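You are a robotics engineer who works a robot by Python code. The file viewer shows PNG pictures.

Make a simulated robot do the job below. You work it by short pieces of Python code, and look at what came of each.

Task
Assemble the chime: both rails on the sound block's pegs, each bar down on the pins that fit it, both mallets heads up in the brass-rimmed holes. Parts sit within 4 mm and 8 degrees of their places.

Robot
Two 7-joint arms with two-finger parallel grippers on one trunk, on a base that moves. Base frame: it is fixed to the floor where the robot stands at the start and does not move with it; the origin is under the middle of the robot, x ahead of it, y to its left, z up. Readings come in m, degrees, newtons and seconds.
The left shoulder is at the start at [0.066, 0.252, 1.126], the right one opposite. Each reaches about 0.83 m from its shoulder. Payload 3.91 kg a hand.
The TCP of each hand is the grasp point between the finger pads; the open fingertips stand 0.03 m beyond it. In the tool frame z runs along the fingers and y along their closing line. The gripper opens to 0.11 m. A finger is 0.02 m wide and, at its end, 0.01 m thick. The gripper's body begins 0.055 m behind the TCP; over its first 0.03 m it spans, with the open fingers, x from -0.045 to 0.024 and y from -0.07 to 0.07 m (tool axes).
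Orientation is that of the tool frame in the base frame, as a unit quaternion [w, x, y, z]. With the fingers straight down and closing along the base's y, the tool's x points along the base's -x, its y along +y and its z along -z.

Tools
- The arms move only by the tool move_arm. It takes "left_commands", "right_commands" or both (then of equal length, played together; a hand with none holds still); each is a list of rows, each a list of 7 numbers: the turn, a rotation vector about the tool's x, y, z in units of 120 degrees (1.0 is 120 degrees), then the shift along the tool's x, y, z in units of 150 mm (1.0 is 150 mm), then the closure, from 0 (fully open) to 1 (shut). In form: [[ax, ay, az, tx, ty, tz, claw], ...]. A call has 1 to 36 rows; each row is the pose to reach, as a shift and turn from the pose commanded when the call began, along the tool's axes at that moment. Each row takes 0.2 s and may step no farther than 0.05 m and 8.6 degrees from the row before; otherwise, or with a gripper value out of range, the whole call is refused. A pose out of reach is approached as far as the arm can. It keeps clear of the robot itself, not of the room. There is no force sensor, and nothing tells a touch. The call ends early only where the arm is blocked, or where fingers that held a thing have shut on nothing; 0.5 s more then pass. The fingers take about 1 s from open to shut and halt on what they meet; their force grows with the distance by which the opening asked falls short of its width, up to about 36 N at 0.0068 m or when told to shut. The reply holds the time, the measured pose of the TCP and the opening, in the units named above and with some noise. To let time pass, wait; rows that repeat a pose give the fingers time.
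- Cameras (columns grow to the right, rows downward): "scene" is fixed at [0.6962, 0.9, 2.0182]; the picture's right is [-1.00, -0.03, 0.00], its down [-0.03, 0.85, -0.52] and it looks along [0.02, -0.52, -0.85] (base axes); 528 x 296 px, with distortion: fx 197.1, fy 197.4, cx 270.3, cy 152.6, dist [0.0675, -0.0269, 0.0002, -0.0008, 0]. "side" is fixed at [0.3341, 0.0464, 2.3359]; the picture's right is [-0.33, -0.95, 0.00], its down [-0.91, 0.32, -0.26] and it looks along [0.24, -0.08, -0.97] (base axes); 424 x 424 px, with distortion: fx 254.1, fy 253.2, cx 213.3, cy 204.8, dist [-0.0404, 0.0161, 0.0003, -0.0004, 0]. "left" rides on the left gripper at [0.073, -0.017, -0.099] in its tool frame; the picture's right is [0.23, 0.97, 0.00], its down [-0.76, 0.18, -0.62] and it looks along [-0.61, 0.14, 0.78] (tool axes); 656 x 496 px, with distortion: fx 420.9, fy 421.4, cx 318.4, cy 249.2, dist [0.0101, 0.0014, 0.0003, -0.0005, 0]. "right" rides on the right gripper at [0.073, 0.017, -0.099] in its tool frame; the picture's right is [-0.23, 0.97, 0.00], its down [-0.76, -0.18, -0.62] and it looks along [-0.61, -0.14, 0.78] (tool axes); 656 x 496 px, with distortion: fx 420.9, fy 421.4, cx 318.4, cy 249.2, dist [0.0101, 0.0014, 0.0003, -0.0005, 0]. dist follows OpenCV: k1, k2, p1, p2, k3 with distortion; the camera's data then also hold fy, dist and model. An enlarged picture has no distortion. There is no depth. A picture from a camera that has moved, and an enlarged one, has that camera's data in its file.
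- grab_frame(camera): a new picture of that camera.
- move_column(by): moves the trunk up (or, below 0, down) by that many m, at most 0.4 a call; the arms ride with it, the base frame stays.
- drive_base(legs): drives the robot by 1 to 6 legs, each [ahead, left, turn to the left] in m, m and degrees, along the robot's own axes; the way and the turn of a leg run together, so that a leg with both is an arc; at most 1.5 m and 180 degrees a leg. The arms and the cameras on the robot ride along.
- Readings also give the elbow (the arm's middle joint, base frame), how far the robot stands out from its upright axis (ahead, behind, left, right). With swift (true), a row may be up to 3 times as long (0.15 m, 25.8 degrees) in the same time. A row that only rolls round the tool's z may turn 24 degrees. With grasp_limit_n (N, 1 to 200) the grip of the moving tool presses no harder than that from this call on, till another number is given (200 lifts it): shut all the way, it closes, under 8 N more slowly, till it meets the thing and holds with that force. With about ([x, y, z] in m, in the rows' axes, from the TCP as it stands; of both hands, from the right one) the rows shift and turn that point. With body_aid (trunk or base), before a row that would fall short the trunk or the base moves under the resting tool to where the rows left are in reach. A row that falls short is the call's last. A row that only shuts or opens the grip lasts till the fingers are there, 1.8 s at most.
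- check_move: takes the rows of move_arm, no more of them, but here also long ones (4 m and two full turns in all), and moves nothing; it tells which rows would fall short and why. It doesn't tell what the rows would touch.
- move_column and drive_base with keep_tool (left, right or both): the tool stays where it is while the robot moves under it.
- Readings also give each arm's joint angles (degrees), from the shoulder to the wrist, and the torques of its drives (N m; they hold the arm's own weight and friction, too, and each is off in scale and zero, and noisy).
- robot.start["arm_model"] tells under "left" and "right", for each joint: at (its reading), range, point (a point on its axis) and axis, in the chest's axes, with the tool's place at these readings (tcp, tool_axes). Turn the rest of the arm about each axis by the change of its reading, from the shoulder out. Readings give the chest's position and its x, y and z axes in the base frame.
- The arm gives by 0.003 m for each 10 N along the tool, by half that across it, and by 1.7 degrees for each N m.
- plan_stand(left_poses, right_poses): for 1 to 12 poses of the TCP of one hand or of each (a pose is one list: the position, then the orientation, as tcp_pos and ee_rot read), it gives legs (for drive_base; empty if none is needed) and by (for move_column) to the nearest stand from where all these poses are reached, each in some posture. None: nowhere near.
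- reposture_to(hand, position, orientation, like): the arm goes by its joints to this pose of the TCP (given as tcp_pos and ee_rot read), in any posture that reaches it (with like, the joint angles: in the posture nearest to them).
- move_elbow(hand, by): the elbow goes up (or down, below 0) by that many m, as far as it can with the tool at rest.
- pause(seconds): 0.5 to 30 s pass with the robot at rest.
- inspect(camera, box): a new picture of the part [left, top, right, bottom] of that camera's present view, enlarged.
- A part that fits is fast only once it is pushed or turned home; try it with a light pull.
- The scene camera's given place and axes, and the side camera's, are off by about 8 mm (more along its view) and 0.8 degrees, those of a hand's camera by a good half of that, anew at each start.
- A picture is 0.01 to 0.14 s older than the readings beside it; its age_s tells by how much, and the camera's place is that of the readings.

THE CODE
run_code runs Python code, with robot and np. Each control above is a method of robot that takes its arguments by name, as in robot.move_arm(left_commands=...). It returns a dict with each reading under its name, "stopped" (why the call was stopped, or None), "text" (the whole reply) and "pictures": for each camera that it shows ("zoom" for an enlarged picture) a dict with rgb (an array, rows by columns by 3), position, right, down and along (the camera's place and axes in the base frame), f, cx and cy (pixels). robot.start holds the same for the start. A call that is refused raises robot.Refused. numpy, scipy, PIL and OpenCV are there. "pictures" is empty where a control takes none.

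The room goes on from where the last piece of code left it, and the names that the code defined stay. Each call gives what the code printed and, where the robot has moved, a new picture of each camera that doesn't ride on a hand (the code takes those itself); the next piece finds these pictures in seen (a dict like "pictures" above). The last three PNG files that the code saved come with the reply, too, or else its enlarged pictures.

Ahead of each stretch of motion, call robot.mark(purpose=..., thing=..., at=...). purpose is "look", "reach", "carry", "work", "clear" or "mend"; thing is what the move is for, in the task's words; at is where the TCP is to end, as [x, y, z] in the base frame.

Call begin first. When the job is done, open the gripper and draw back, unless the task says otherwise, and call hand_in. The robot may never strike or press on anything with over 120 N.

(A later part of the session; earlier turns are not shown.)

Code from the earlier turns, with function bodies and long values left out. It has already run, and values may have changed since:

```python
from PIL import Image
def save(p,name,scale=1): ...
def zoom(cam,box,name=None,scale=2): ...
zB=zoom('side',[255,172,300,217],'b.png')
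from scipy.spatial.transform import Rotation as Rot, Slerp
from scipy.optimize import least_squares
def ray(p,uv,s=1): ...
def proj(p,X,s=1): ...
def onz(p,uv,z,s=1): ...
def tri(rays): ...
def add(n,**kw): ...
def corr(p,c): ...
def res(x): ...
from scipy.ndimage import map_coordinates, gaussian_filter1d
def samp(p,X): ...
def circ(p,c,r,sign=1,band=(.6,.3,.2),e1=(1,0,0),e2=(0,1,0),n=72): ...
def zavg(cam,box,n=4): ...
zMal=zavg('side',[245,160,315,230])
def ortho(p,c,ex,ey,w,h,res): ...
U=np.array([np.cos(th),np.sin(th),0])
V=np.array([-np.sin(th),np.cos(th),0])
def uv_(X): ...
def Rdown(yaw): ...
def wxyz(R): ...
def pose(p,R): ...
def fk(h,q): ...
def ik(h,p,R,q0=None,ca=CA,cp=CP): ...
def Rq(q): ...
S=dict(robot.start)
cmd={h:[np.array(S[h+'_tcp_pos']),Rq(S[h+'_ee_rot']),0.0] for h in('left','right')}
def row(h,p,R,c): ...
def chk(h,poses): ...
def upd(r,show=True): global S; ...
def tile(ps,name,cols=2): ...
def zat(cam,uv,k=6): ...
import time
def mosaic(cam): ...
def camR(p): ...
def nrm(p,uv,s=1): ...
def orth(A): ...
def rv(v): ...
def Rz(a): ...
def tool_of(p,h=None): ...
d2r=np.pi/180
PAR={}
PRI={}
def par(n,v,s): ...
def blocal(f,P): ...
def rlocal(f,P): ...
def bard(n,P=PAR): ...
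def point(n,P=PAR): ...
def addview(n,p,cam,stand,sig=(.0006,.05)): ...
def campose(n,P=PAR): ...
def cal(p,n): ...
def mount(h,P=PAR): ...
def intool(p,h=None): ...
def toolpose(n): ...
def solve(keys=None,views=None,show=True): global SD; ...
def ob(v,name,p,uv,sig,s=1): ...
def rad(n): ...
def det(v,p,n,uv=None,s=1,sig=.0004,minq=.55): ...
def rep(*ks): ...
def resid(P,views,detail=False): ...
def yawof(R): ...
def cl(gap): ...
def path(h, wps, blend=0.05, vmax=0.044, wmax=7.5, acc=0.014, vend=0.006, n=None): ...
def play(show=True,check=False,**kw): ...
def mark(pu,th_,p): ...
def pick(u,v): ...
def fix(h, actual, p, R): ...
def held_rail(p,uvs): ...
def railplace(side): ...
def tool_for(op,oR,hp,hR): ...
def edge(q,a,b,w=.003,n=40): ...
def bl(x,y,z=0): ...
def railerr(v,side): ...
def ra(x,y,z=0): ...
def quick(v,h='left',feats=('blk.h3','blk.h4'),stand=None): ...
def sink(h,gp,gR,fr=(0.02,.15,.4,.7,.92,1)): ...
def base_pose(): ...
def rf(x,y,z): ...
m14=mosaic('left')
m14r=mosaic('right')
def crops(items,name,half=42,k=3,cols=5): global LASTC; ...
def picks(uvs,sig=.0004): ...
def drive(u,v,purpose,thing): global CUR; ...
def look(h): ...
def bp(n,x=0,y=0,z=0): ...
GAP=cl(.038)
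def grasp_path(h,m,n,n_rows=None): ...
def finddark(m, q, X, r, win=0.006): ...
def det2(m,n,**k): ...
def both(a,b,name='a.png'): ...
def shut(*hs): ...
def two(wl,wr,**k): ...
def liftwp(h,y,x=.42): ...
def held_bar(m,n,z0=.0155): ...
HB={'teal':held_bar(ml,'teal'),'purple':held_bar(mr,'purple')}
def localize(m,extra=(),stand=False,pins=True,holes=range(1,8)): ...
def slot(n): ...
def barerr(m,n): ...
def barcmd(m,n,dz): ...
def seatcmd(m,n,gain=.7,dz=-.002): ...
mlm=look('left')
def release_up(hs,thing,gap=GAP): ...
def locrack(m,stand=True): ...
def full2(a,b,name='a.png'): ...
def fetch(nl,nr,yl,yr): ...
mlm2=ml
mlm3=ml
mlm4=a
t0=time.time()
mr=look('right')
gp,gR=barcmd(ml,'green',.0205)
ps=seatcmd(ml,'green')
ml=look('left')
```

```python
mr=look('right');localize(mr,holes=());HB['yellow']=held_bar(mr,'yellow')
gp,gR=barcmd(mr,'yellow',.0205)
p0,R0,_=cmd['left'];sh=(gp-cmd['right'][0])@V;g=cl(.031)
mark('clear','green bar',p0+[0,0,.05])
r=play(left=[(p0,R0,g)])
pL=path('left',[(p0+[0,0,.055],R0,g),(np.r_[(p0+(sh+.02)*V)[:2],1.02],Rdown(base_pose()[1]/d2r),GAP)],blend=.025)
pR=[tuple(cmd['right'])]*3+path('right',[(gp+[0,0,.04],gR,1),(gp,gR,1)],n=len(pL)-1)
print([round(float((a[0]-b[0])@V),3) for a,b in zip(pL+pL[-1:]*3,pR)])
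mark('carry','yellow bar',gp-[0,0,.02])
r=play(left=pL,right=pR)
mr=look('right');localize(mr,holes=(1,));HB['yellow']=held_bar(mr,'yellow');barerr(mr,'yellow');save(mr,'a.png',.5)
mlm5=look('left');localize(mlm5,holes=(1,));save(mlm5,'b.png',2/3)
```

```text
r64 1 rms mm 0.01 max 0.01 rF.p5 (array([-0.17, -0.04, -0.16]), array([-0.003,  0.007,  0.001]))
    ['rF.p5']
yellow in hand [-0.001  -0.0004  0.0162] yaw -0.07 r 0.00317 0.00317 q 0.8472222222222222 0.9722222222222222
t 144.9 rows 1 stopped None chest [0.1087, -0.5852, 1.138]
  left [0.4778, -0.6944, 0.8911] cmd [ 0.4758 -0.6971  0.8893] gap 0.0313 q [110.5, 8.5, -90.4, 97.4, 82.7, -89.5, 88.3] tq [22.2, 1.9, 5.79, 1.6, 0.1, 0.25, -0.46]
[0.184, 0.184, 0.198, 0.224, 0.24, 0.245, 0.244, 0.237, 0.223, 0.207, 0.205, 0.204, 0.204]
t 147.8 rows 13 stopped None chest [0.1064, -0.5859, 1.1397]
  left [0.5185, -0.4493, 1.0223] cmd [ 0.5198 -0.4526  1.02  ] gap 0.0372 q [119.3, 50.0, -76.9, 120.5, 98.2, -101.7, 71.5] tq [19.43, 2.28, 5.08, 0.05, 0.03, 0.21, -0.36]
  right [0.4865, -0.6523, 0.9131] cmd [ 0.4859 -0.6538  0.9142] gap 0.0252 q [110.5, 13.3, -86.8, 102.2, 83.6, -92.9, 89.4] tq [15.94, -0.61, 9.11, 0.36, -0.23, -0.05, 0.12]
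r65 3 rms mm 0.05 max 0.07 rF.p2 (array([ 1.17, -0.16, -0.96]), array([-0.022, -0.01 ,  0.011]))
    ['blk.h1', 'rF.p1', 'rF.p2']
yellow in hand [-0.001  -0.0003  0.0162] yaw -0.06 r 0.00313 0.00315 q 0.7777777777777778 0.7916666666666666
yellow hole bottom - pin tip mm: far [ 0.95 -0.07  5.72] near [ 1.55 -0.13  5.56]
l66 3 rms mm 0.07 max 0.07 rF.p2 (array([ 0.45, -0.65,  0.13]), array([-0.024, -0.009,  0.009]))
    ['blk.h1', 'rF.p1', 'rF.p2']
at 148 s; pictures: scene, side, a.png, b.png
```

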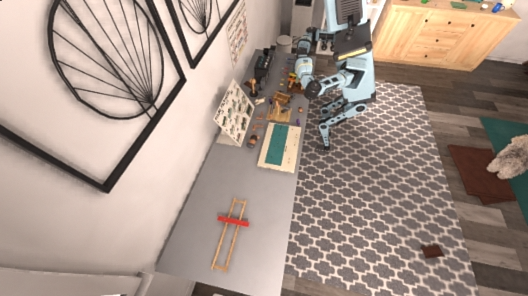

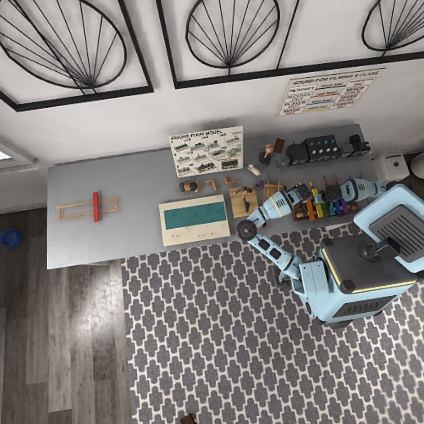

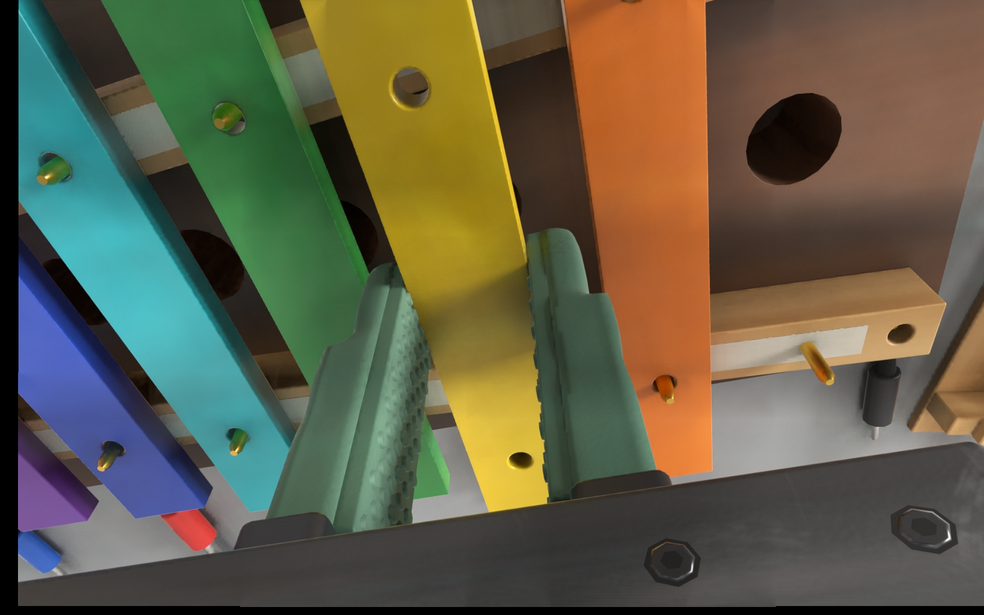

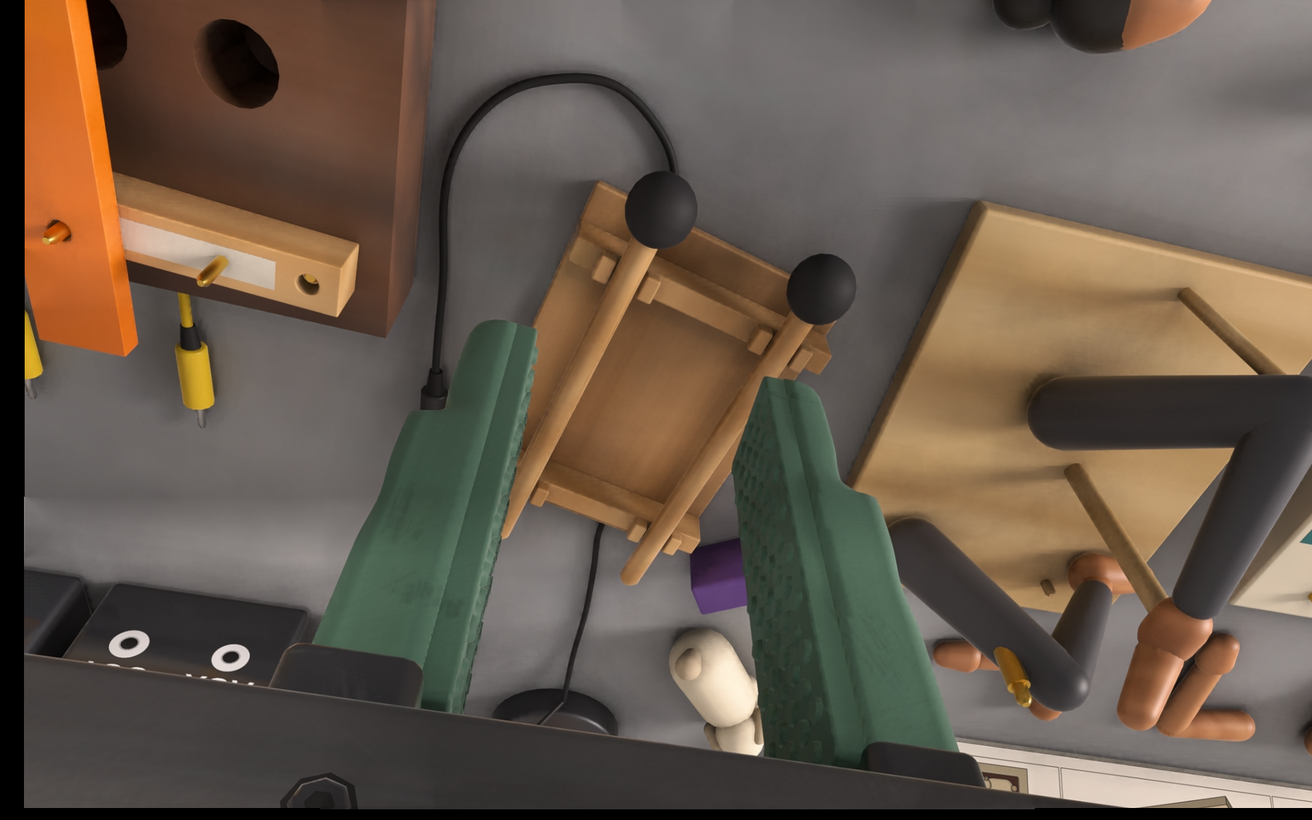

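```python
localize(mr,holes=(1,));E=barerr(mr,'yellow')
assert abs(E[:,:2]).max()<2.5
ps=seatcmd(mr,'yellow',gain=.5);mark('work','yellow bar onto its pins',ps[-1][0])
r=play(right=ps)
mr=look('right');localize(mr,holes=(1,));localize(mr,holes=(1,));E=barerr(mr,'yellow');save(mr,'a.png',.5)
```

```text
r65 7 rms mm 0.30 max 0.55 rF.p6 (array([ 0.9 , -0.27, -0.9 ]), array([ 0.018, -0.039,  0.012]))
    ['blk.h1', 'rF.p1', 'rF.p2', 'rF.p5', 'rF.p6', 'rN.p4', 'rN.p5']
yellow hole bottom - pin tip mm: far [ 0.76 -0.13  5.81] near [ 1.35 -0.19  5.62]
t 149.4 rows 6 stopped None chest [0.1065, -0.5862, 1.138]
  right [0.4867, -0.6516, 0.9043] cmd [ 0.4854 -0.6535  0.8902] gap 0.0253 q [110.5, 13.2, -88.3, 101.8, 82.8, -91.3, 89.3] tq [5.58, -2.83, -0.43, -0.75, -0.17, 1.19, 0.1]
r67 5 rms mm 0.22 max 0.37 rF.p6 (array([1.39, 1.15, 0.61]), array([ 0.007, -0.074,  0.032]))
    ['blk.h1', 'rF.p1', 'rF.p2', 'rF.p6', 'rN.p4']
r67 6 rms mm 0.24 max 0.41 rN.p4 (array([1.52, 1.05, 0.49]), array([ 0.038, -0.067,  0.064]))
    ['blk.h1', 'rF.p1', 'rF.p2', 'rF.p6', 'rN.p4', 'rF.p5']
yellow hole bottom - pin tip mm: far [ 2.32  0.29 -3.56] near [ 2.92  0.24 -4.66]
at 149 s; pictures: scene, side, a.png
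```

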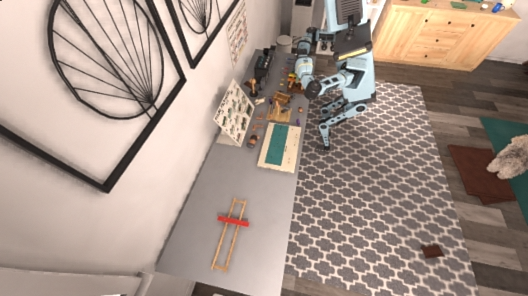

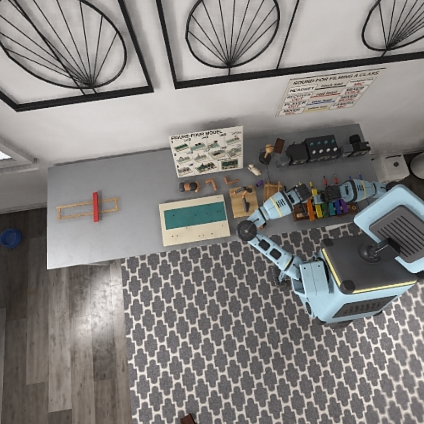

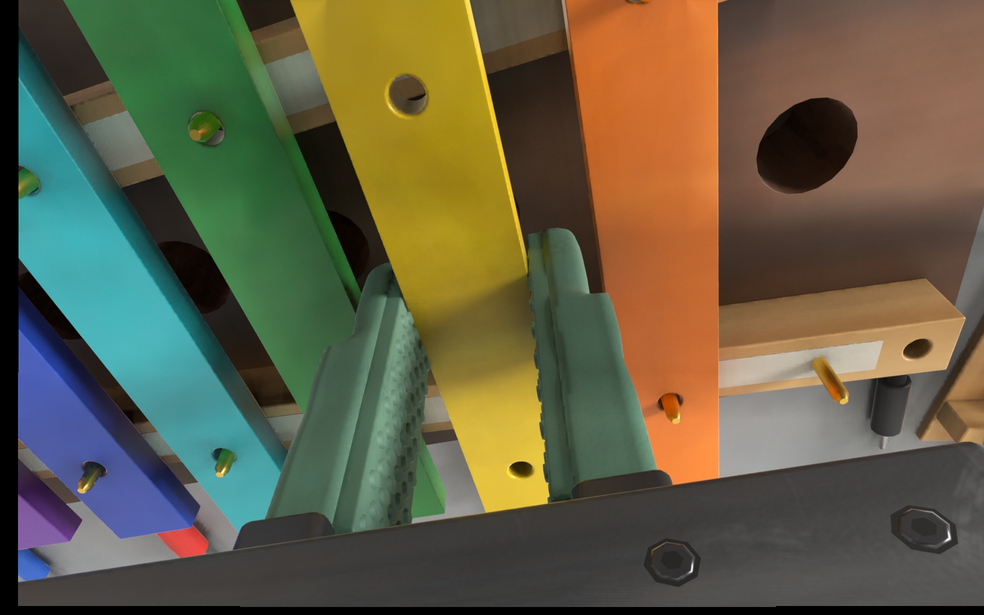

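```python
def edgepts(q,a,b,w=.003,n=30):
    a=np.array(a,float);b=np.array(b,float);d=(b-a)/np.linalg.norm(b-a);nn=np.cross(d,[0,0,1]);t=np.linspace(0,1,n);o=np.linspace(-w,w,121)
    X=a+t[:,None,None]*(b-a)+o[None,:,None]*nn;v=samp(q,X);g=np.nan_to_num(np.linalg.norm(gaussian_filter1d(v,2,axis=1,order=1,mode='nearest'),axis=2))
    return X[np.arange(n),g.argmax(1)]
def held_bar6(m,n,z0):
    # holes plus the long edge farther from the camera give the pitch, too
    q=intool(m);d=bard(n);uv=[]
    for s in(-1,1):
        X=finddark(m,q,np.array([s*d/2,0,z0]),.0031,.005);uv.append(proj(q,circ(q,X,.0031,0,band=(.4,.25,.2))[0])[0])
    sy=-1 if m['cam']=='right' else 1
    E=edgepts(q,[.012,sy*.013,z0],[.06,sy*.013,z0]);cp=q['position'];B0=np.diag([-1.,1,-1])
    def f(x):
        R=rv([0,x[3],x[4]])@B0;r=[(proj(q,x[:3]+R@[k*d/2,0,0])[0]-u)/.5 for k,u in zip((1,-1),uv)]
        o=R.T@(cp-x[:3]);D=(E-cp)@R;P=o+D*(-o[2]/D[:,2:]);return np.r_[np.concatenate(r),(P[:,1]-sy*.0129)/1e-4]
    s=least_squares(f,[0,0,z0,0,0],x_scale=1e-3,loss='soft_l1');print(n,s.x[:3],'pitch,yaw',s.x[3:]/d2r,'cost',round(s.cost,1))
    return s.x[:3],rv([0,s.x[3],s.x[4]])@B0
held_bar(mr,'yellow',.012);HB['yellow']=held_bar6(mr,'yellow',.012);barerr(mr,'yellow')
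held_bar6(ml,'green',.0165)
```

```text
yellow in hand [-0.0013 -0.0005  0.0133] yaw 0.10 r 0.00311 0.00317 q 0.8194444444444444 0.7361111111111112
yellow [-0.0007 -0.0003  0.0118] pitch,yaw [1.1349 0.1437] cost 1.3
yellow hole bottom - pin tip mm: far [ 1.81  0.26 -0.08] near [2.41 0.35 0.69]
green [0.0003 0.0005 0.0171] pitch,yaw [-0.4815 -0.0513] cost 8.5
at 149 s; pictures: none, as the robot has not moved
```

```python
ex_=Rz(PAR['blk'][3])[:,0]
p0,R0,_=cmd['right'];gp=np.r_[(p0-.0012*ex_)[:2],.9065]
mark('mend','yellow bar',gp)
r=play(right=[(np.r_[p0[:2],.899],R0,1),(gp,R0,1)])
mr=look('right');localize(mr,holes=(1,));localize(mr,holes=(1,));HB['yellow']=held_bar6(mr,'yellow',.012);E=barerr(mr,'yellow');save(mr,'a.png',.5)
```

```text
t 150.2 rows 2 stopped None chest [0.107, -0.5867, 1.1383]
  right [0.4849, -0.6498, 0.9059] cmd [ 0.4843 -0.6533  0.9065] gap 0.0252 q [110.5, 13.1, -88.0, 102.2, 83.4, -91.7, 89.6] tq [16.32, -0.25, 9.27, 0.26, -0.08, -0.13, 0.16]
r68 5 rms mm 0.15 max 0.20 blk.h1 (array([-0.37,  0.28, -0.32]), array([ 0.006, -0.077, -0.07 ]))
    ['blk.h1', 'rF.p1', 'rF.p2', 'rN.p3', 'rN.p4']
r68 6 rms mm 0.29 max 0.63 rF.p5 (array([-0.35,  0.18, -0.42]), array([ 0.031, -0.085, -0.03 ]))
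    ['blk.h1', 'rF.p1', 'rF.p2', 'rN.p3', 'rN.p4', 'rF.p5']
yellow [-0.0008 -0.0003  0.0116] pitch,yaw [1.0983 0.1243] cost 1.2
yellow hole bottom - pin tip mm: far [-0.77  1.04  1.2 ] near [-0.16  1.09  2.8 ]
at 150 s; pictures: scene, side, a.png
```

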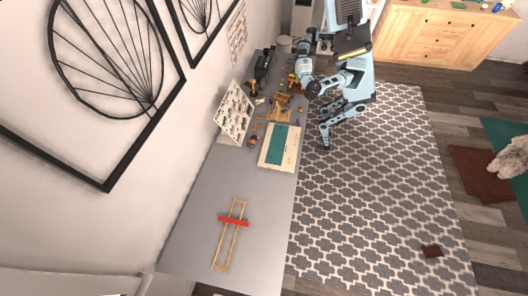

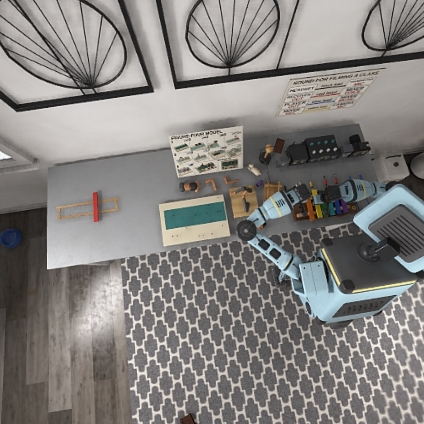

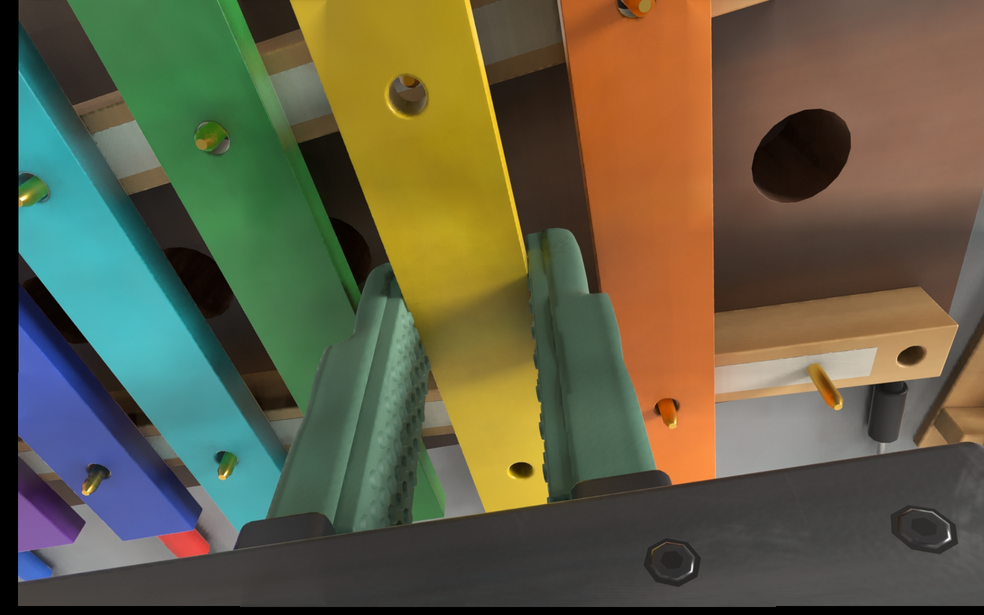

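```python
gp,gR=barcmd(mr,'yellow',.011);p0=cmd['right'][0];ey_=Rz(PAR['blk'][3])[:,1];print(Rz(PAR['blk'][3]).T@(gp-p0))
gp=gp-.0008*ex_+.0005*ey_
mark('work','yellow bar onto its pins',gp-[0,0,.011])
r=play(right=sink('right',gp,gR,fr=(.1,.5,1)))
mr=look('right');localize(mr,holes=(1,));localize(mr,holes=(1,));E=barerr(mr,'yellow');save(mr,'a.png',.5)
```

```text
[ 0.0001 -0.001  -0.0072]
t 151.1 rows 3 stopped None chest [0.107, -0.5869, 1.1384]
  right [0.4857, -0.6503, 0.8989] cmd [ 0.4835 -0.6537  0.8993] gap 0.0252 q [110.1, 13.2, -88.8, 102.6, 81.7, -91.2, 90.2] tq [16.13, -0.95, 9.1, 0.12, -0.21, -0.08, 0.07]
r69 2 rms mm 0.10 max 0.10 rN.p2 (array([0.17, 1.15, 0.33]), array([-0.022, -0.027, -0.091]))
    ['blk.h1', 'rN.p2']
r69 2 rms mm 0.10 max 0.10 rN.p2 (array([0.17, 1.15, 0.33]), array([-0.022, -0.027, -0.091]))
    ['blk.h1', 'rN.p2']
yellow hole bottom - pin tip mm: far [-0.56 -0.6  -3.47] near [ 0.04 -0.22 -3.73]
at 151 s; pictures: scene, side, a.png
```

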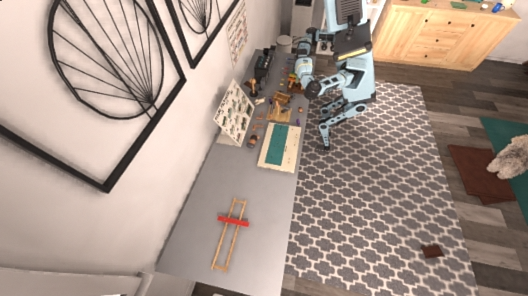

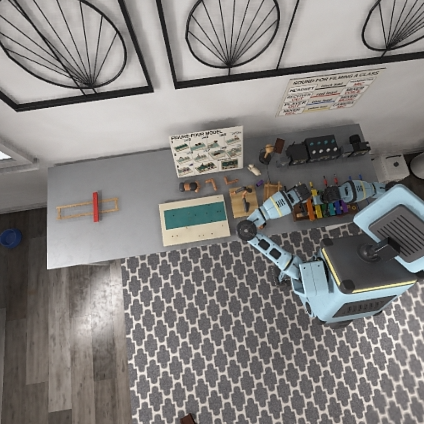

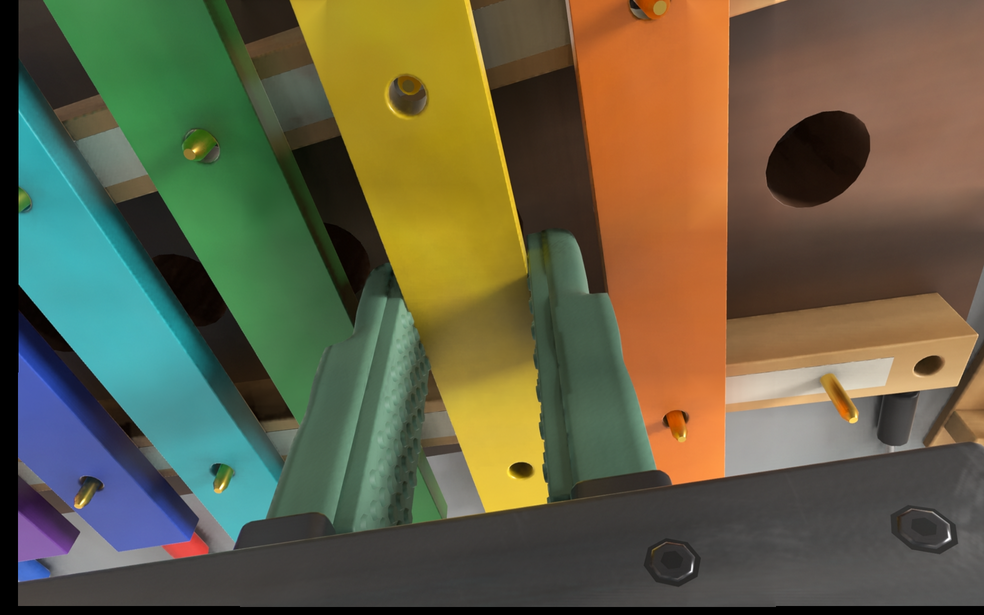

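```python
for uv in[(590,294),(607,294),(574,240)]:
    o,d=ray(intool(mr),uv,.5);print(o+d*(.0097-o[0])/d[0])
o,d=ray(intool(mr),(607,294),.5);stp=o+d*(.0097-o[0])/d[0]
assert stp[2]<.0105 or stp[1]<.027
p0,R0,_=cmd['right']
r=play(right=sink('right',p0-[0,0,.014],R0,fr=(.25,.6,.9,1)))
mr=look('right');localize(mr,holes=(1,));localize(mr,holes=(1,));E=barerr(mr,'yellow');save(mr,'a.png',.5)
```

```text
[ 0.0097  0.0236 -0.0011]
[ 0.0097  0.0265 -0.0022]
[0.0097 0.0229 0.0199]
t 152.1 rows 4 stopped None chest [0.1066, -0.5869, 1.1386]
  right [0.4837, -0.6516, 0.8889] cmd [ 0.4835 -0.6537  0.8853] gap 0.0252 q [109.0, 13.1, -89.4, 102.2, 80.8, -90.5, 89.8] tq [13.18, -0.8, 6.95, 0.07, -0.28, 0.04, 0.04]
r70 6 rms mm 0.22 max 0.37 rF.p3 (array([ 1.3 , -1.63,  0.91]), array([-0.113, -0.14 ,  0.072]))
    ['blk.h1', 'rF.p2', 'rF.p3', 'rN.p2', 'rN.p3', 'rN.p4']
r70 8 rms mm 0.26 max 0.42 blk.h1 (array([ 1.27, -1.79,  0.79]), array([-0.078, -0.164,  0.197]))
    ['blk.h1', 'rF.p2', 'rF.p3', 'rN.p2', 'rN.p3', 'rN.p4', 'rF.p5', 'rF.p6']
yellow hole bottom - pin tip mm: far [ -0.78   0.43 -15.72] near [ -0.18   0.24 -15.55]
at 152 s; pictures: scene, side, a.png
```

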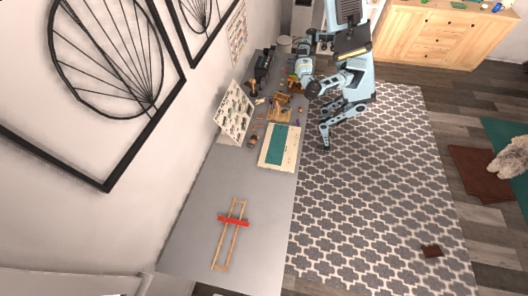

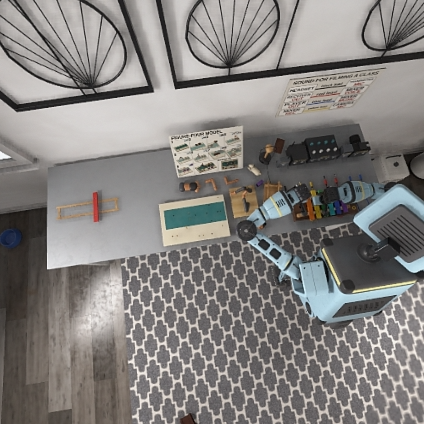

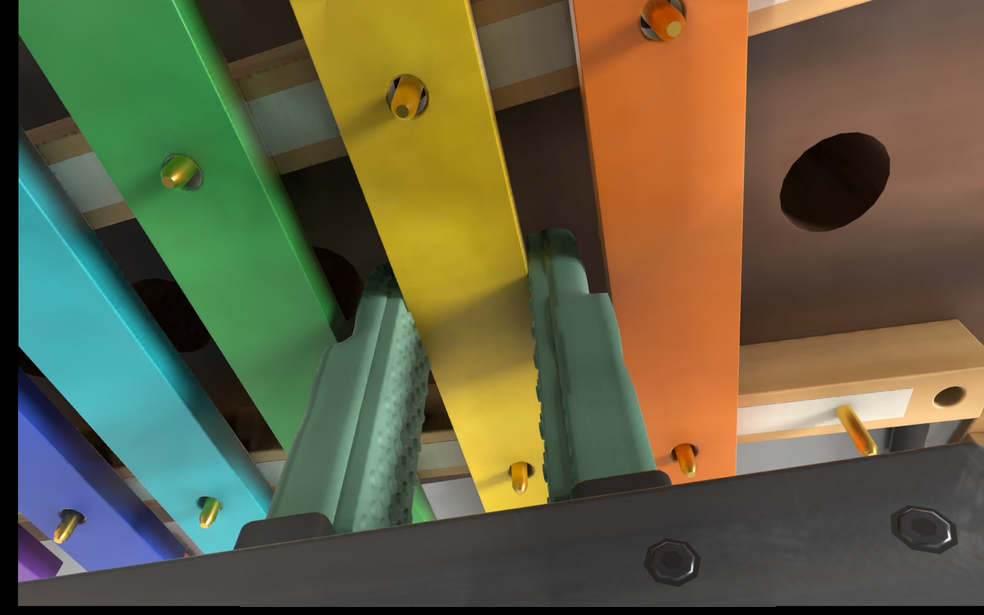

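```python
def sph(q,X,r,sg=0,band=(.4,.25,.15)):
    d=X-q['position'];d/=np.linalg.norm(d);e1=np.cross(d,[0,1,0.]);e1/=np.linalg.norm(e1);e2=np.cross(d,e1)
    c=circ(q,X,r,sg,band=band,e1=e1,e2=e2)
    if c is None: return None
    dd=c[0]-q['position'];return (q['position'],dd/np.linalg.norm(dd)),c[1],c[2]
m14['v']='l14'
QS=[cal(m,m['v']) for m in(m14,mlm,mlm2,mlm3,mlm4,mlm5)]
def shaft_planes(q,a,b,r,ts):
    # rays that graze the shaft's two sides
    ax=(b-a)/np.linalg.norm(b-a);out=[]
    for t in ts:
        X=a+t*ax;d=X-q['position'];n=np.cross(ax,d);n/=np.linalg.norm(n)
        for s in(1,-1):
            o=np.linspace(r-.0018,r+.0018,61)*s;P=X+o[:,None]*n;v=samp(q,P)
            if np.isnan(v).any(): continue
            g=np.linalg.norm(gaussian_filter1d(v,2,axis=0,order=1,mode='nearest'),axis=1);i=g.argmax()
            if 3<i<57 and g[i]>1.2: dd=P[i]-q['position'];out.append((q['position'],dd/np.linalg.norm(dd)))
    return out
MAL={}
for n,hs,ts in(('R',[(0,(1262,249)),(5,(661,209))],[(0,(958,552))]),('L',[(1,(1219,389)),(5,(821,289))],[(0,(1064,599)),(1,(951,634)),(5,(630,576))])):
    X=tri([ray(QS[i],uv,2/3) for i,uv in hs])[0]
    f=[sph(q,X,.0122) for q in QS];f=[x for x in f if x and x[2]>.8]
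    Hd,e=tri([x[0] for x in f]);print(n,'head',Hd,np.round(e,5),[round(x[1],5) for x in f])
    T=tri([ray(QS[i],uv,2/3) for i,uv in ts]+[ray(cal(zB,'side'),(451,188) if n=='R' else (254,171),2)]);print('tip',T,np.linalg.norm(T[0]-Hd))
    rs=sum([shaft_planes(q,Hd,T[0],.0048,np.linspace(.035,.145,23)) for q in QS],[]);O=np.array([x[0] for x in rs]);D=np.array([x[1] for x in rs])
    d=T[0]-Hd
    def axis(x): return np.array([np.cos(x[0])*np.cos(x[1]),np.sin(x[0])*np.cos(x[1]),np.sin(x[1])])
    def f(x):
        N=np.cross(D,axis(x));N/=np.linalg.norm(N,axis=1)[:,None];return (abs(((O-Hd)*N).sum(1))-x[2])/1e-4
    s=least_squares(f,[np.arctan2(d[1],d[0]),0,.0048],loss='cauchy',x_scale=1e-3);print('axis',s.x[:2]/d2r,'r',s.x[2],len(rs),(abs(s.fun)<2).mean())
    MAL[n]=(Hd,axis(s.x))
    q=QS[0] if n=='R' else QS[5];ax=axis(s.x);nn=np.cross(ax,Hd-q['position']);nn/=np.linalg.norm(nn)
    X=Hd+np.arange(.12,.18,.0001)[None,:,None]*ax+np.arange(-.012,.012,.0001)[:,None,None]*nn;MAL[n+'im']=np.nan_to_num(samp(q,X))
tile([MAL['Rim'],MAL['Lim']],'a.png')
c=(MAL['R'][0]+MAL['L'][0])/2+.07*MAL['R'][1];ax=MAL['R'][1]*[1,1,0]
tile([ortho(q,c,ax,np.cross([0,0,1],ax),.2,.22,.0003) for q in(QS[5],cal(zMal,'side'))],'b.png')
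print(circ(cal(m14r,'r14'),point('blk.bF'),.0054))
```

```text
R head [ 0.5473 -0.4446  0.8282] [0.0002 0.0001 0.     0.0001 0.0001] [np.float64(0.01263), np.float64(0.01266), np.float64(0.01266), np.float64(0.01264), np.float64(0.01265)]
tip (array([ 0.6966, -0.5117,  0.8283]), [1.985668630472022e-05, 1.9856686304608106e-05]) 0.16363209168645843
axis [-24.1977   0.0294] r 0.0049538490431917095 264 0.875
L head [ 0.5745 -0.3845  0.8281] [0.0001 0.0001 0.0001] [np.float64(0.01264), np.float64(0.01262), np.float64(0.01262)]
tip (array([ 0.724 , -0.4519,  0.8285]), [0.00020390185140441944, 0.0001901765838227022, 0.00030477062246403696, 0.0004019560912866162]) 0.16396892483917822
axis [-24.3205   0.1491] r 0.0049710136077804855 271 0.8118081180811808
(array([ 0.4781, -0.892 ,  0.8476]), np.float64(0.005436039269758507), 1.0)
at 152 s; pictures: a.png, b.png
```

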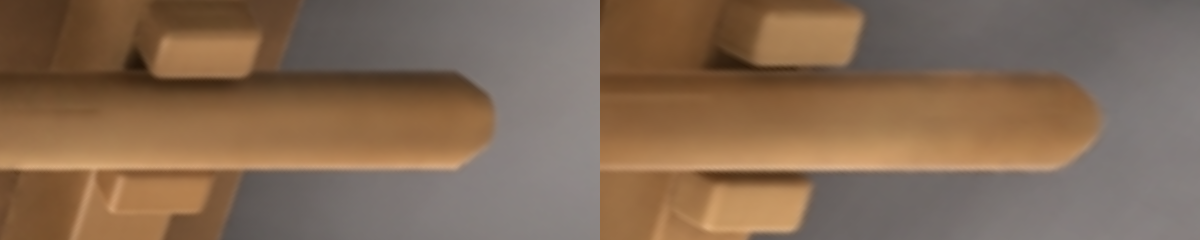

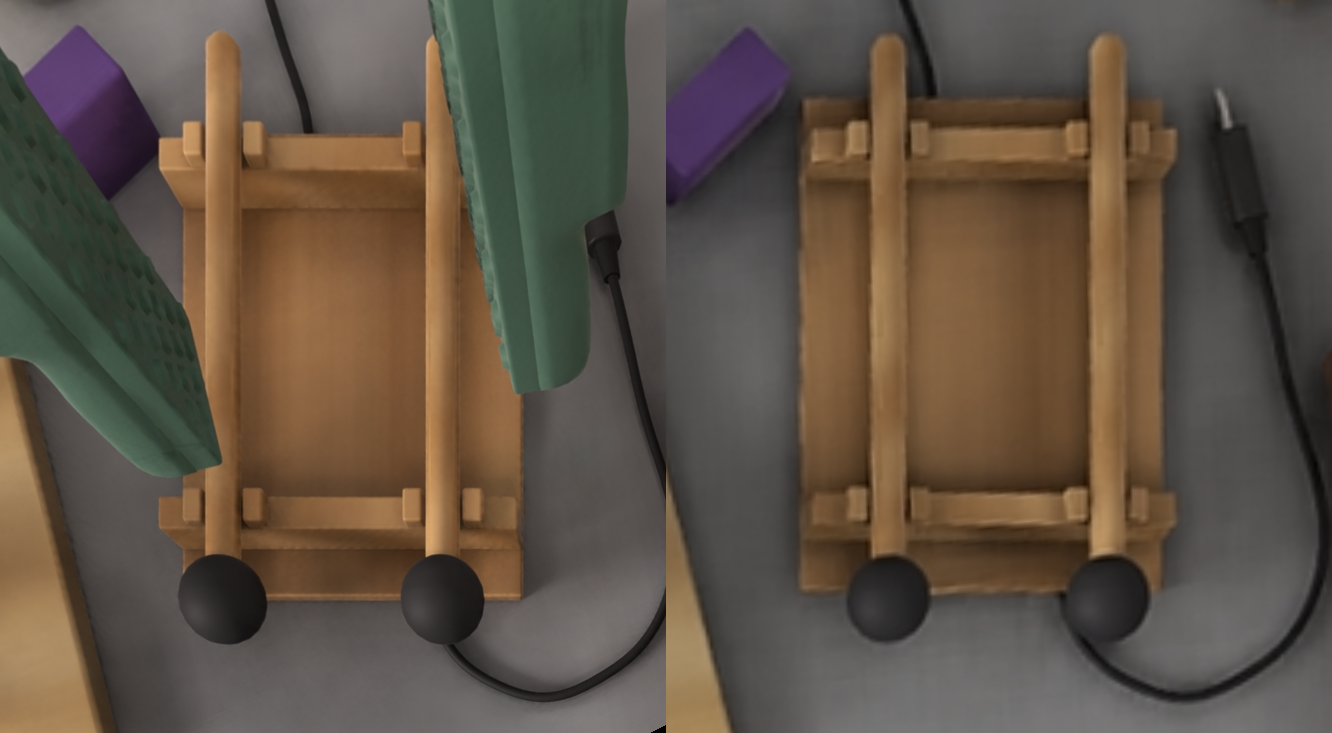

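```python
AL=40;ML=.169
def Rtilt(yaw,t): return Rdown(yaw)*Rot.from_euler('y',-t,degrees=True)
print(Rtilt(0,40).as_matrix().T.round(2))
def to_robot(X,u,v): return np.array([X@U-u,X@V-v,X[2]])
for su,sv in((.17,-.58),(.15,-.55)):
    print(su,sv)
    for n in'RL':
        Hd,ax=MAL[n];R=Rtilt(-24.2,AL);tp=Hd+.075*ax-R.apply([0,0,.014]);print(' grasp',n,to_robot(tp,su,sv),ik('left',to_robot(tp,su,sv),Rtilt(-14,AL),[115,45,-85,110,90,-90,70]))
    for b in('bF','bN'):
        for yw in(-45,-60,-80):
            for dz in(.06,-.04):
                R=Rtilt(yw-10.2,90-AL);tp=point('blk.'+b)+[0,0,dz+.094]-R.apply([0,0,.014]);print(' ',b,yw,dz,ik('left',to_robot(tp,su,sv),Rtilt(yw,90-AL),[115,10,-85,100,90,-60,30]))
im=dz[0]['rgb'][:200,30:260].astype(float);Image.fromarray(np.clip(im*4,0,255).astype('uint8')).resize((920,800),Image.BICUBIC).save('a.png')
```

```text
[[-0.77  0.   -0.64]
 [ 0.    1.    0.  ]
 [ 0.64  0.   -0.77]]
0.17 -0.58
 grasp R [0.5115 0.2234 0.839 ] (array([ 78.,  57., -71., 123.,  32., -64.,  57.]), 0.0, array([0.23 , 0.515, 1.002]))
 grasp L [0.5275 0.2872 0.8391] (array([ 74.,  64., -65., 119.,  39., -56.,  48.]), 0.0, array([0.198, 0.539, 1.018]))
  bF -45 0.06 (array([116.,  -3., -87., 101.,  44., -69.,  67.]), 0.0, array([0.396, 0.202, 1.117]))
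  bF -45 -0.04 (array([ 97.,  -3., -88.,  99.,  27., -69.,  62.]), 0.0, array([0.376, 0.204, 1.011]))
  bF -60 0.06 (array([112.,   1., -84., 100.,  52., -59.,  46.]), 0.0, array([0.398, 0.228, 1.097]))
  bF -60 -0.04 (array([ 96.,   1., -85.,  98.,  38., -57.,  42.]), 0.0, array([0.376, 0.229, 1.004]))
  bF -80 0.06 (array([110.,   4., -80.,  94.,  73., -51.,  12.]), 0.0, array([0.397, 0.244, 1.084]))
  bF -80 -0.04 (array([ 96.,   4., -82.,  92.,  63., -47.,   7.]), 0.0, array([0.378, 0.244, 1.007]))
  bN -45 0.06 (array([121.,  -7., -91., 114.,  43., -78.,  83.]), 0.0, array([0.391, 0.179, 1.145]))
  bN -45 -0.04 (array([ 96.,  -6., -92., 111.,  22., -81.,  72.]), 0.0, array([0.369, 0.187, 1.002]))
  bN -60 0.06 (array([115.,  -1., -87., 115.,  45., -67.,  64.]), 0.0, array([0.397, 0.214, 1.113]))
  bN -60 -0.04 (array([ 93.,  -0., -88., 112.,  28., -68.,  54.]), 0.0, array([0.368, 0.221, 0.988]))
  bN -80 0.06 (array([110.,   4., -82., 111.,  61., -55.,  32.]), 0.0, array([0.397, 0.244, 1.085]))
  bN -80 -0.04 (array([ 92.,   4., -84., 108.,  48., -55.,  24.]), 0.0, array([0.368, 0.248, 0.984]))
0.15 -0.55
 grasp R [0.5315 0.1934 0.839 ] (array([ 82.,  51., -74., 119.,  32., -66.,  59.]), 0.0, array([0.26 , 0.491, 0.997]))
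 grasp L [0.5475 0.2572 0.8391] (array([ 77.,  58., -66., 116.,  38., -59.,  49.]), 0.0, array([0.226, 0.519, 1.005]))
  bF -45 0.06 (array([116.,  -8., -87.,  92.,  45., -66.,  63.]), 0.0, array([0.391, 0.175, 1.118]))
  bF -45 -0.04 (array([ 98.,  -8., -88.,  89.,  29., -65.,  59.]), 0.0, array([0.373, 0.176, 1.019]))
  bF -60 0.06 (array([113.,  -4., -85.,  91.,  54., -56.,  43.]), 0.0, array([0.395, 0.2  , 1.105]))
  bF -60 -0.04 (array([ 98.,  -4., -86.,  89.,  41., -53.,  40.]), 0.0, array([0.377, 0.2  , 1.017]))
  bF -80 0.06 (array([112.,  -2., -82.,  84.,  78., -48.,   7.]), 0.0, array([0.396, 0.212, 1.097]))
  bF -80 -0.04 (array([ 99.,  -2., -84.,  82.,  68., -44.,   3.]), 0.0, array([0.381, 0.211, 1.023]))
  bN -45 0.06 (array([119., -11., -90., 105.,  43., -75.,  78.]), 0.0, array([0.387, 0.16 , 1.136]))
  bN -45 -0.04 (array([ 95., -10., -91., 103.,  23., -77.,  68.]), 0.0, array([0.363, 0.166, 1.002]))
  bN -60 0.06 (array([115.,  -5., -87., 106.,  47., -64.,  60.]), 0.0, array([0.394, 0.192, 1.113]))
  bN -60 -0.04 (array([ 94.,  -4., -88., 104.,  30., -65.,  52.]), 0.0, array([0.369, 0.197, 0.997]))
  bN -80 0.06 (array([112.,  -1., -84., 102.,  64., -52.,  28.]), 0.0, array([0.397, 0.218, 1.094]))
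  bN -80 -0.04 (array([ 95.,  -0., -85., 100.,  51., -51.,  22.]), 0.0, array([0.373, 0.221, 0.999]))
Traceback (most recent call last):
  File "code60", line 14, in <module>
    im=dz[0]['rgb'][:200,30:260].astype(float);Image.fromarray(np.clip(im*4,0,255).astype('uint8')).resize((920,800),Image.BICUBIC).save('a.png')
       ~~^^^
TypeError: 'float' object is not subscriptable
at 152 s; pictures: none, as the robot has not moved
```

```python
p0,R0,_=cmd['right'];g=cl(.031);hd=base_pose()[1]/d2r
pk=rf(.35,-.36,1.02)
mark('clear','yellow bar',pk)
cmd['right'][2]=g
pR=[(p0,R0,g)]+path('right',[(p0+[0,0,.065],R0,g),(pk,Rdown(hd+35),0.)],blend=.03)
r=play(right=pR)
mo=look('right');localize(mo,holes=());save(mo,'a.png',2/3)
drive(.25,.575,'reach','red bar')
ml=look('left');locrack(ml);rep(CUR);save(ml,'b.png',.4)
zs_=zoom('side',[288,163,360,235],'c.png')
```

```text
t 155.9 rows 15 stopped None chest [0.107, -0.5868, 1.1382]
  right [0.3338, -0.9964, 1.0196] cmd [ 0.3338 -0.9998  1.02  ] gap 0.1076 q [115.5, 81.7, -70.7, 132.2, 102.1, -102.9, 17.1] tq [7.47, -0.52, 7.14, -1.46, -0.16, -0.28, 0.18]
r71 2 rms mm 0.07 max 0.09 blk.bF (array([-0.08,  0.2 , -0.37]), array([0.002, 0.014, 0.011]))
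    ['blk.bF', 'blk.bN']
leg [0.0813 1.1356] 0.8054156165111217
left [0.8046, 0.6672, 1.0219] [0.8063 0.6655 1.02  ] 0.0372
right [0.6272, 0.1153, 1.0199] [0.6296 0.1151 1.02  ] 0.1076
t 166.2 None [0.2482 0.5838 0.    ] -10.02656702404434
    []
s8 [0.0, 0.0, 0.0] +- [0.]
at 166 s; pictures: scene, side, a.png, b.png, c.png
```

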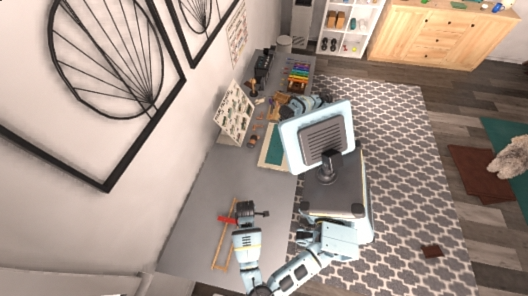

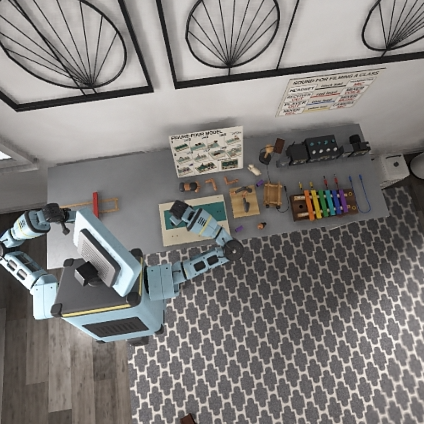

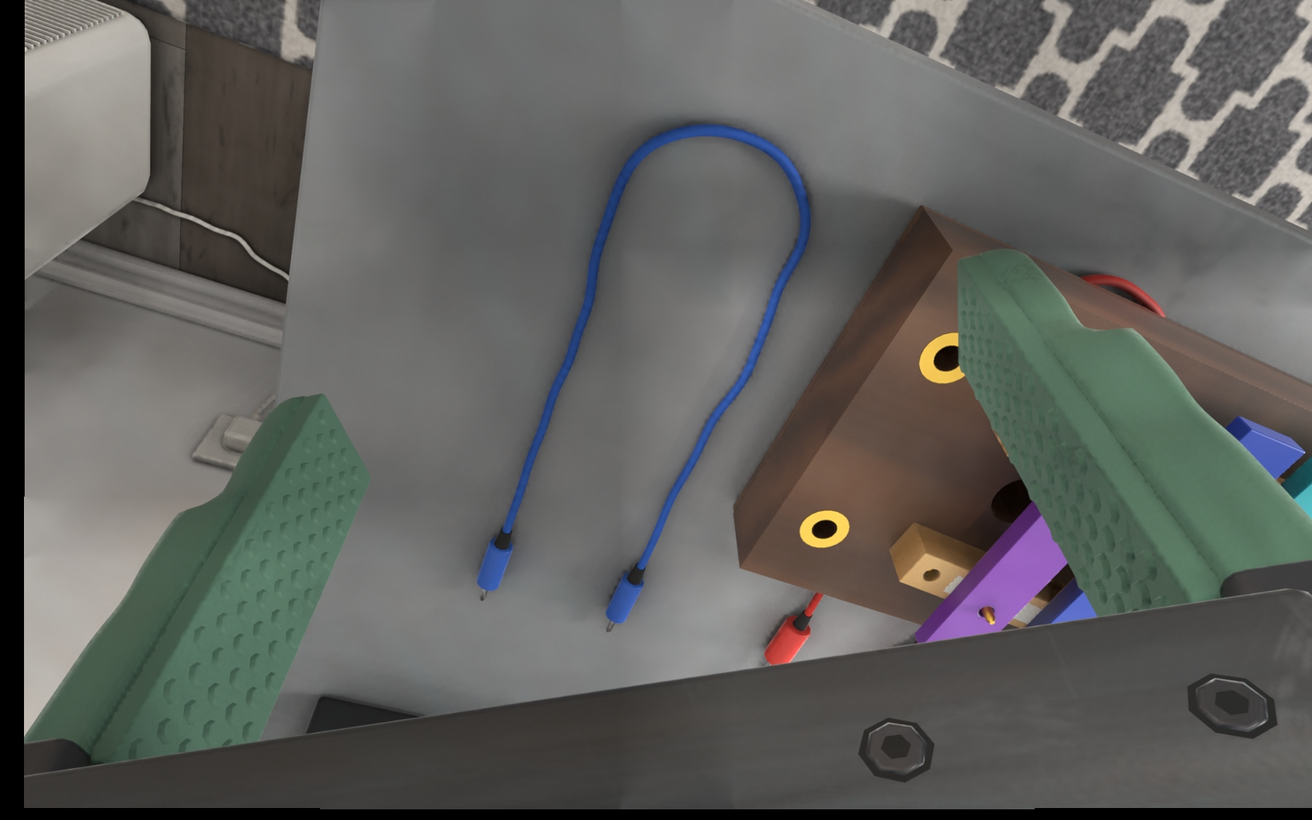

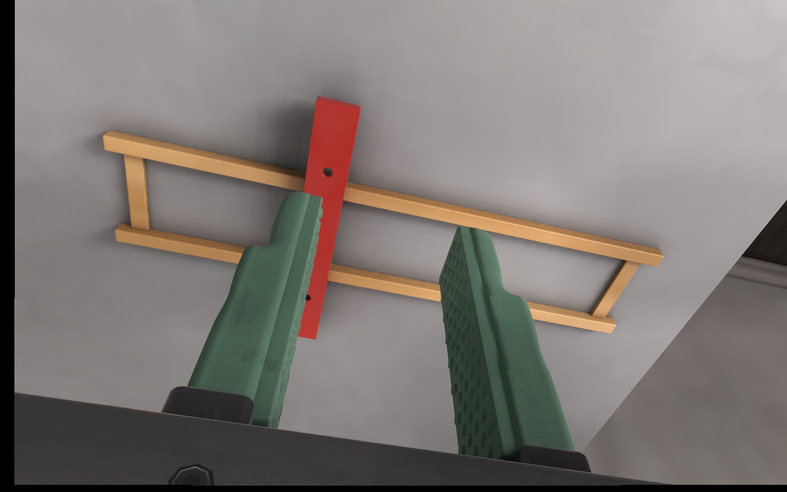

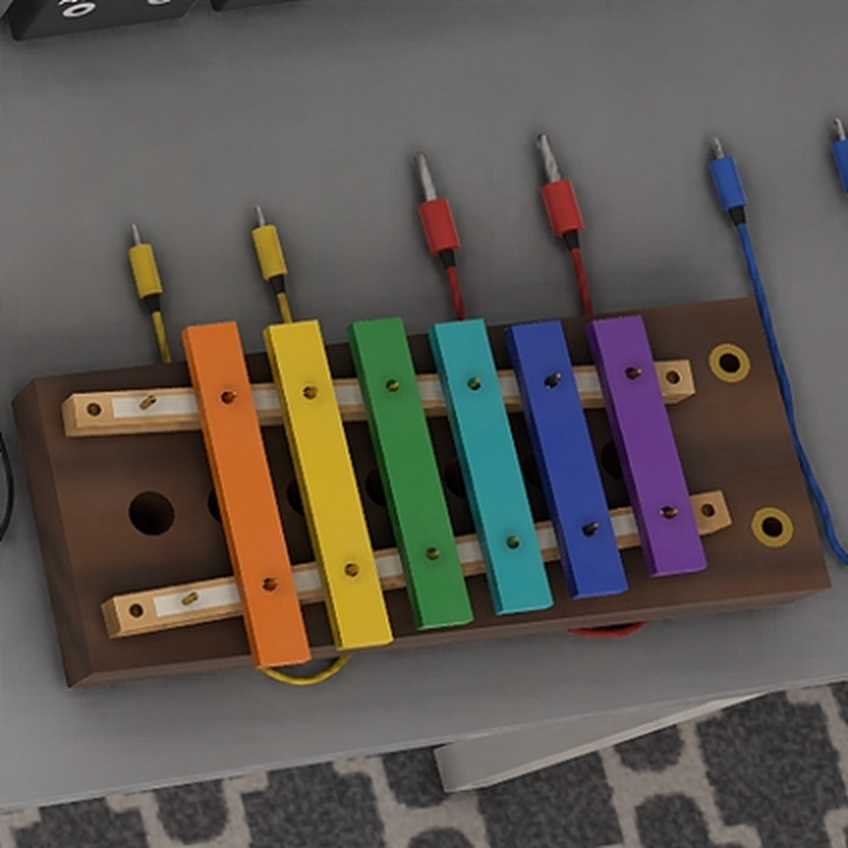

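```python
q=cal(ml,ml['v']);c=circ(q,finddark(ml,q,point('red.1'),.0031,.006),.0031,0);print(c,c[0]-point('red.1'))
assert np.linalg.norm(c[0]-point('red.1'))<.006
ob(ml['v'],'red.1',q,proj(q,c[0])[0],.0005);PRI[CUR][1][2]=.02*d2r;solve(['v'+ml['v'],CUR],[ml['v']]);q=cal(ml,ml['v'])
e=edge(q,bp('red',-.08,.013),bp('red',.08,.013));print(e);assert abs(e[0])<1.2 and abs(e[1])<.7
pL=grasp_path('left',ml,'red',10);mark('reach','red bar',pL[-1][0])
play(left=pL+[(pL[-1][0],pL[-1][1],1.)]);assert .023<S['left_finger_gap']<.027
mark('carry','red bar',slot('red')[0]+[0,0,.016])
play(left=path('left',liftwp('left',.10,.425),blend=.035))
ml=look('left');HB['red']=held_bar(ml,'red');assert abs(HB['red'][0][2]-.0155)<.004
drive(.165,-.575,'carry','red bar')
ml=look('left');mr=look('right');full2(ml,mr,'b.png');localize(ml,stand=True,holes=(1,));localize(mr,stand=True,holes=());localize(ml,stand=True,holes=(1,));rep(CUR)
HB['red']=held_bar(ml,'red')
```

```text
(array([0.8686, 0.6297, 0.8202]), np.float64(0.0032238359967825497), 0.8055555555555556) [0.0003 0.0008 0.    ]
cost 3.5
l72 1 rms mm 0.00 max 0.00 red.1 (array([-0.01, -0.03, -0.  ]), array([-0.001,  0.   , -0.001]))
(np.float64(-0.06), np.float64(0.145), np.float64(0.95))
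t 169.1 rows 11 stopped None chest [0.3947, 0.5221, 1.1371]
  left [0.9206, 0.6242, 0.8371] cmd [0.9206 0.6204 0.8352] gap 0.025 q [102.8, 35.8, -86.0, 89.9, 78.0, -85.3, 53.7] tq [23.85, 5.37, 5.32, 2.06, 0.05, 0.16, -0.33]
t 171.3 rows 9 stopped None chest [0.3948, 0.5223, 1.1371]
  left [0.7814, 0.5567, 1.0243] cmd [0.7836 0.5552 1.02  ] gap 0.025 q [119.5, 30.8, -76.9, 114.8, 97.1, -102.0, 83.2] tq [21.8, 3.07, 5.8, 0.32, 0.09, 0.23, -0.37]
red in hand [-0.0005  0.0003  0.0172] yaw -0.05 r 0.00314 0.0032 q 0.8888888888888888 0.8611111111111112
leg [-0.0867 -1.1586] 0.0
left [0.4897, -0.5653, 1.0229] [ 0.4906 -0.5657  1.02  ] 0.025
right [0.3293, -1.0056, 1.0204] [ 0.3304 -1.0035  1.02  ] 0.1076
t 181.4 None [ 0.157  -0.5651  0.    ] -10.8357558327269
    []
r75 1 rms mm 0.00 max 0.00 blk.bF (array([-0.02, -0.01, -0.02]), array([-0.001,  0.001, -0.   ]))
    ['blk.bF']
    []
s9 [-0.00047, -0.00034, -0.00039] +- [0.0012 0.0014 0.003 ]
red in hand [-0.0006  0.0003  0.0173] yaw -0.10 r 0.00312 0.00325 q 0.875 0.8055555555555556
at 181 s; pictures: scene, side, b.png
```

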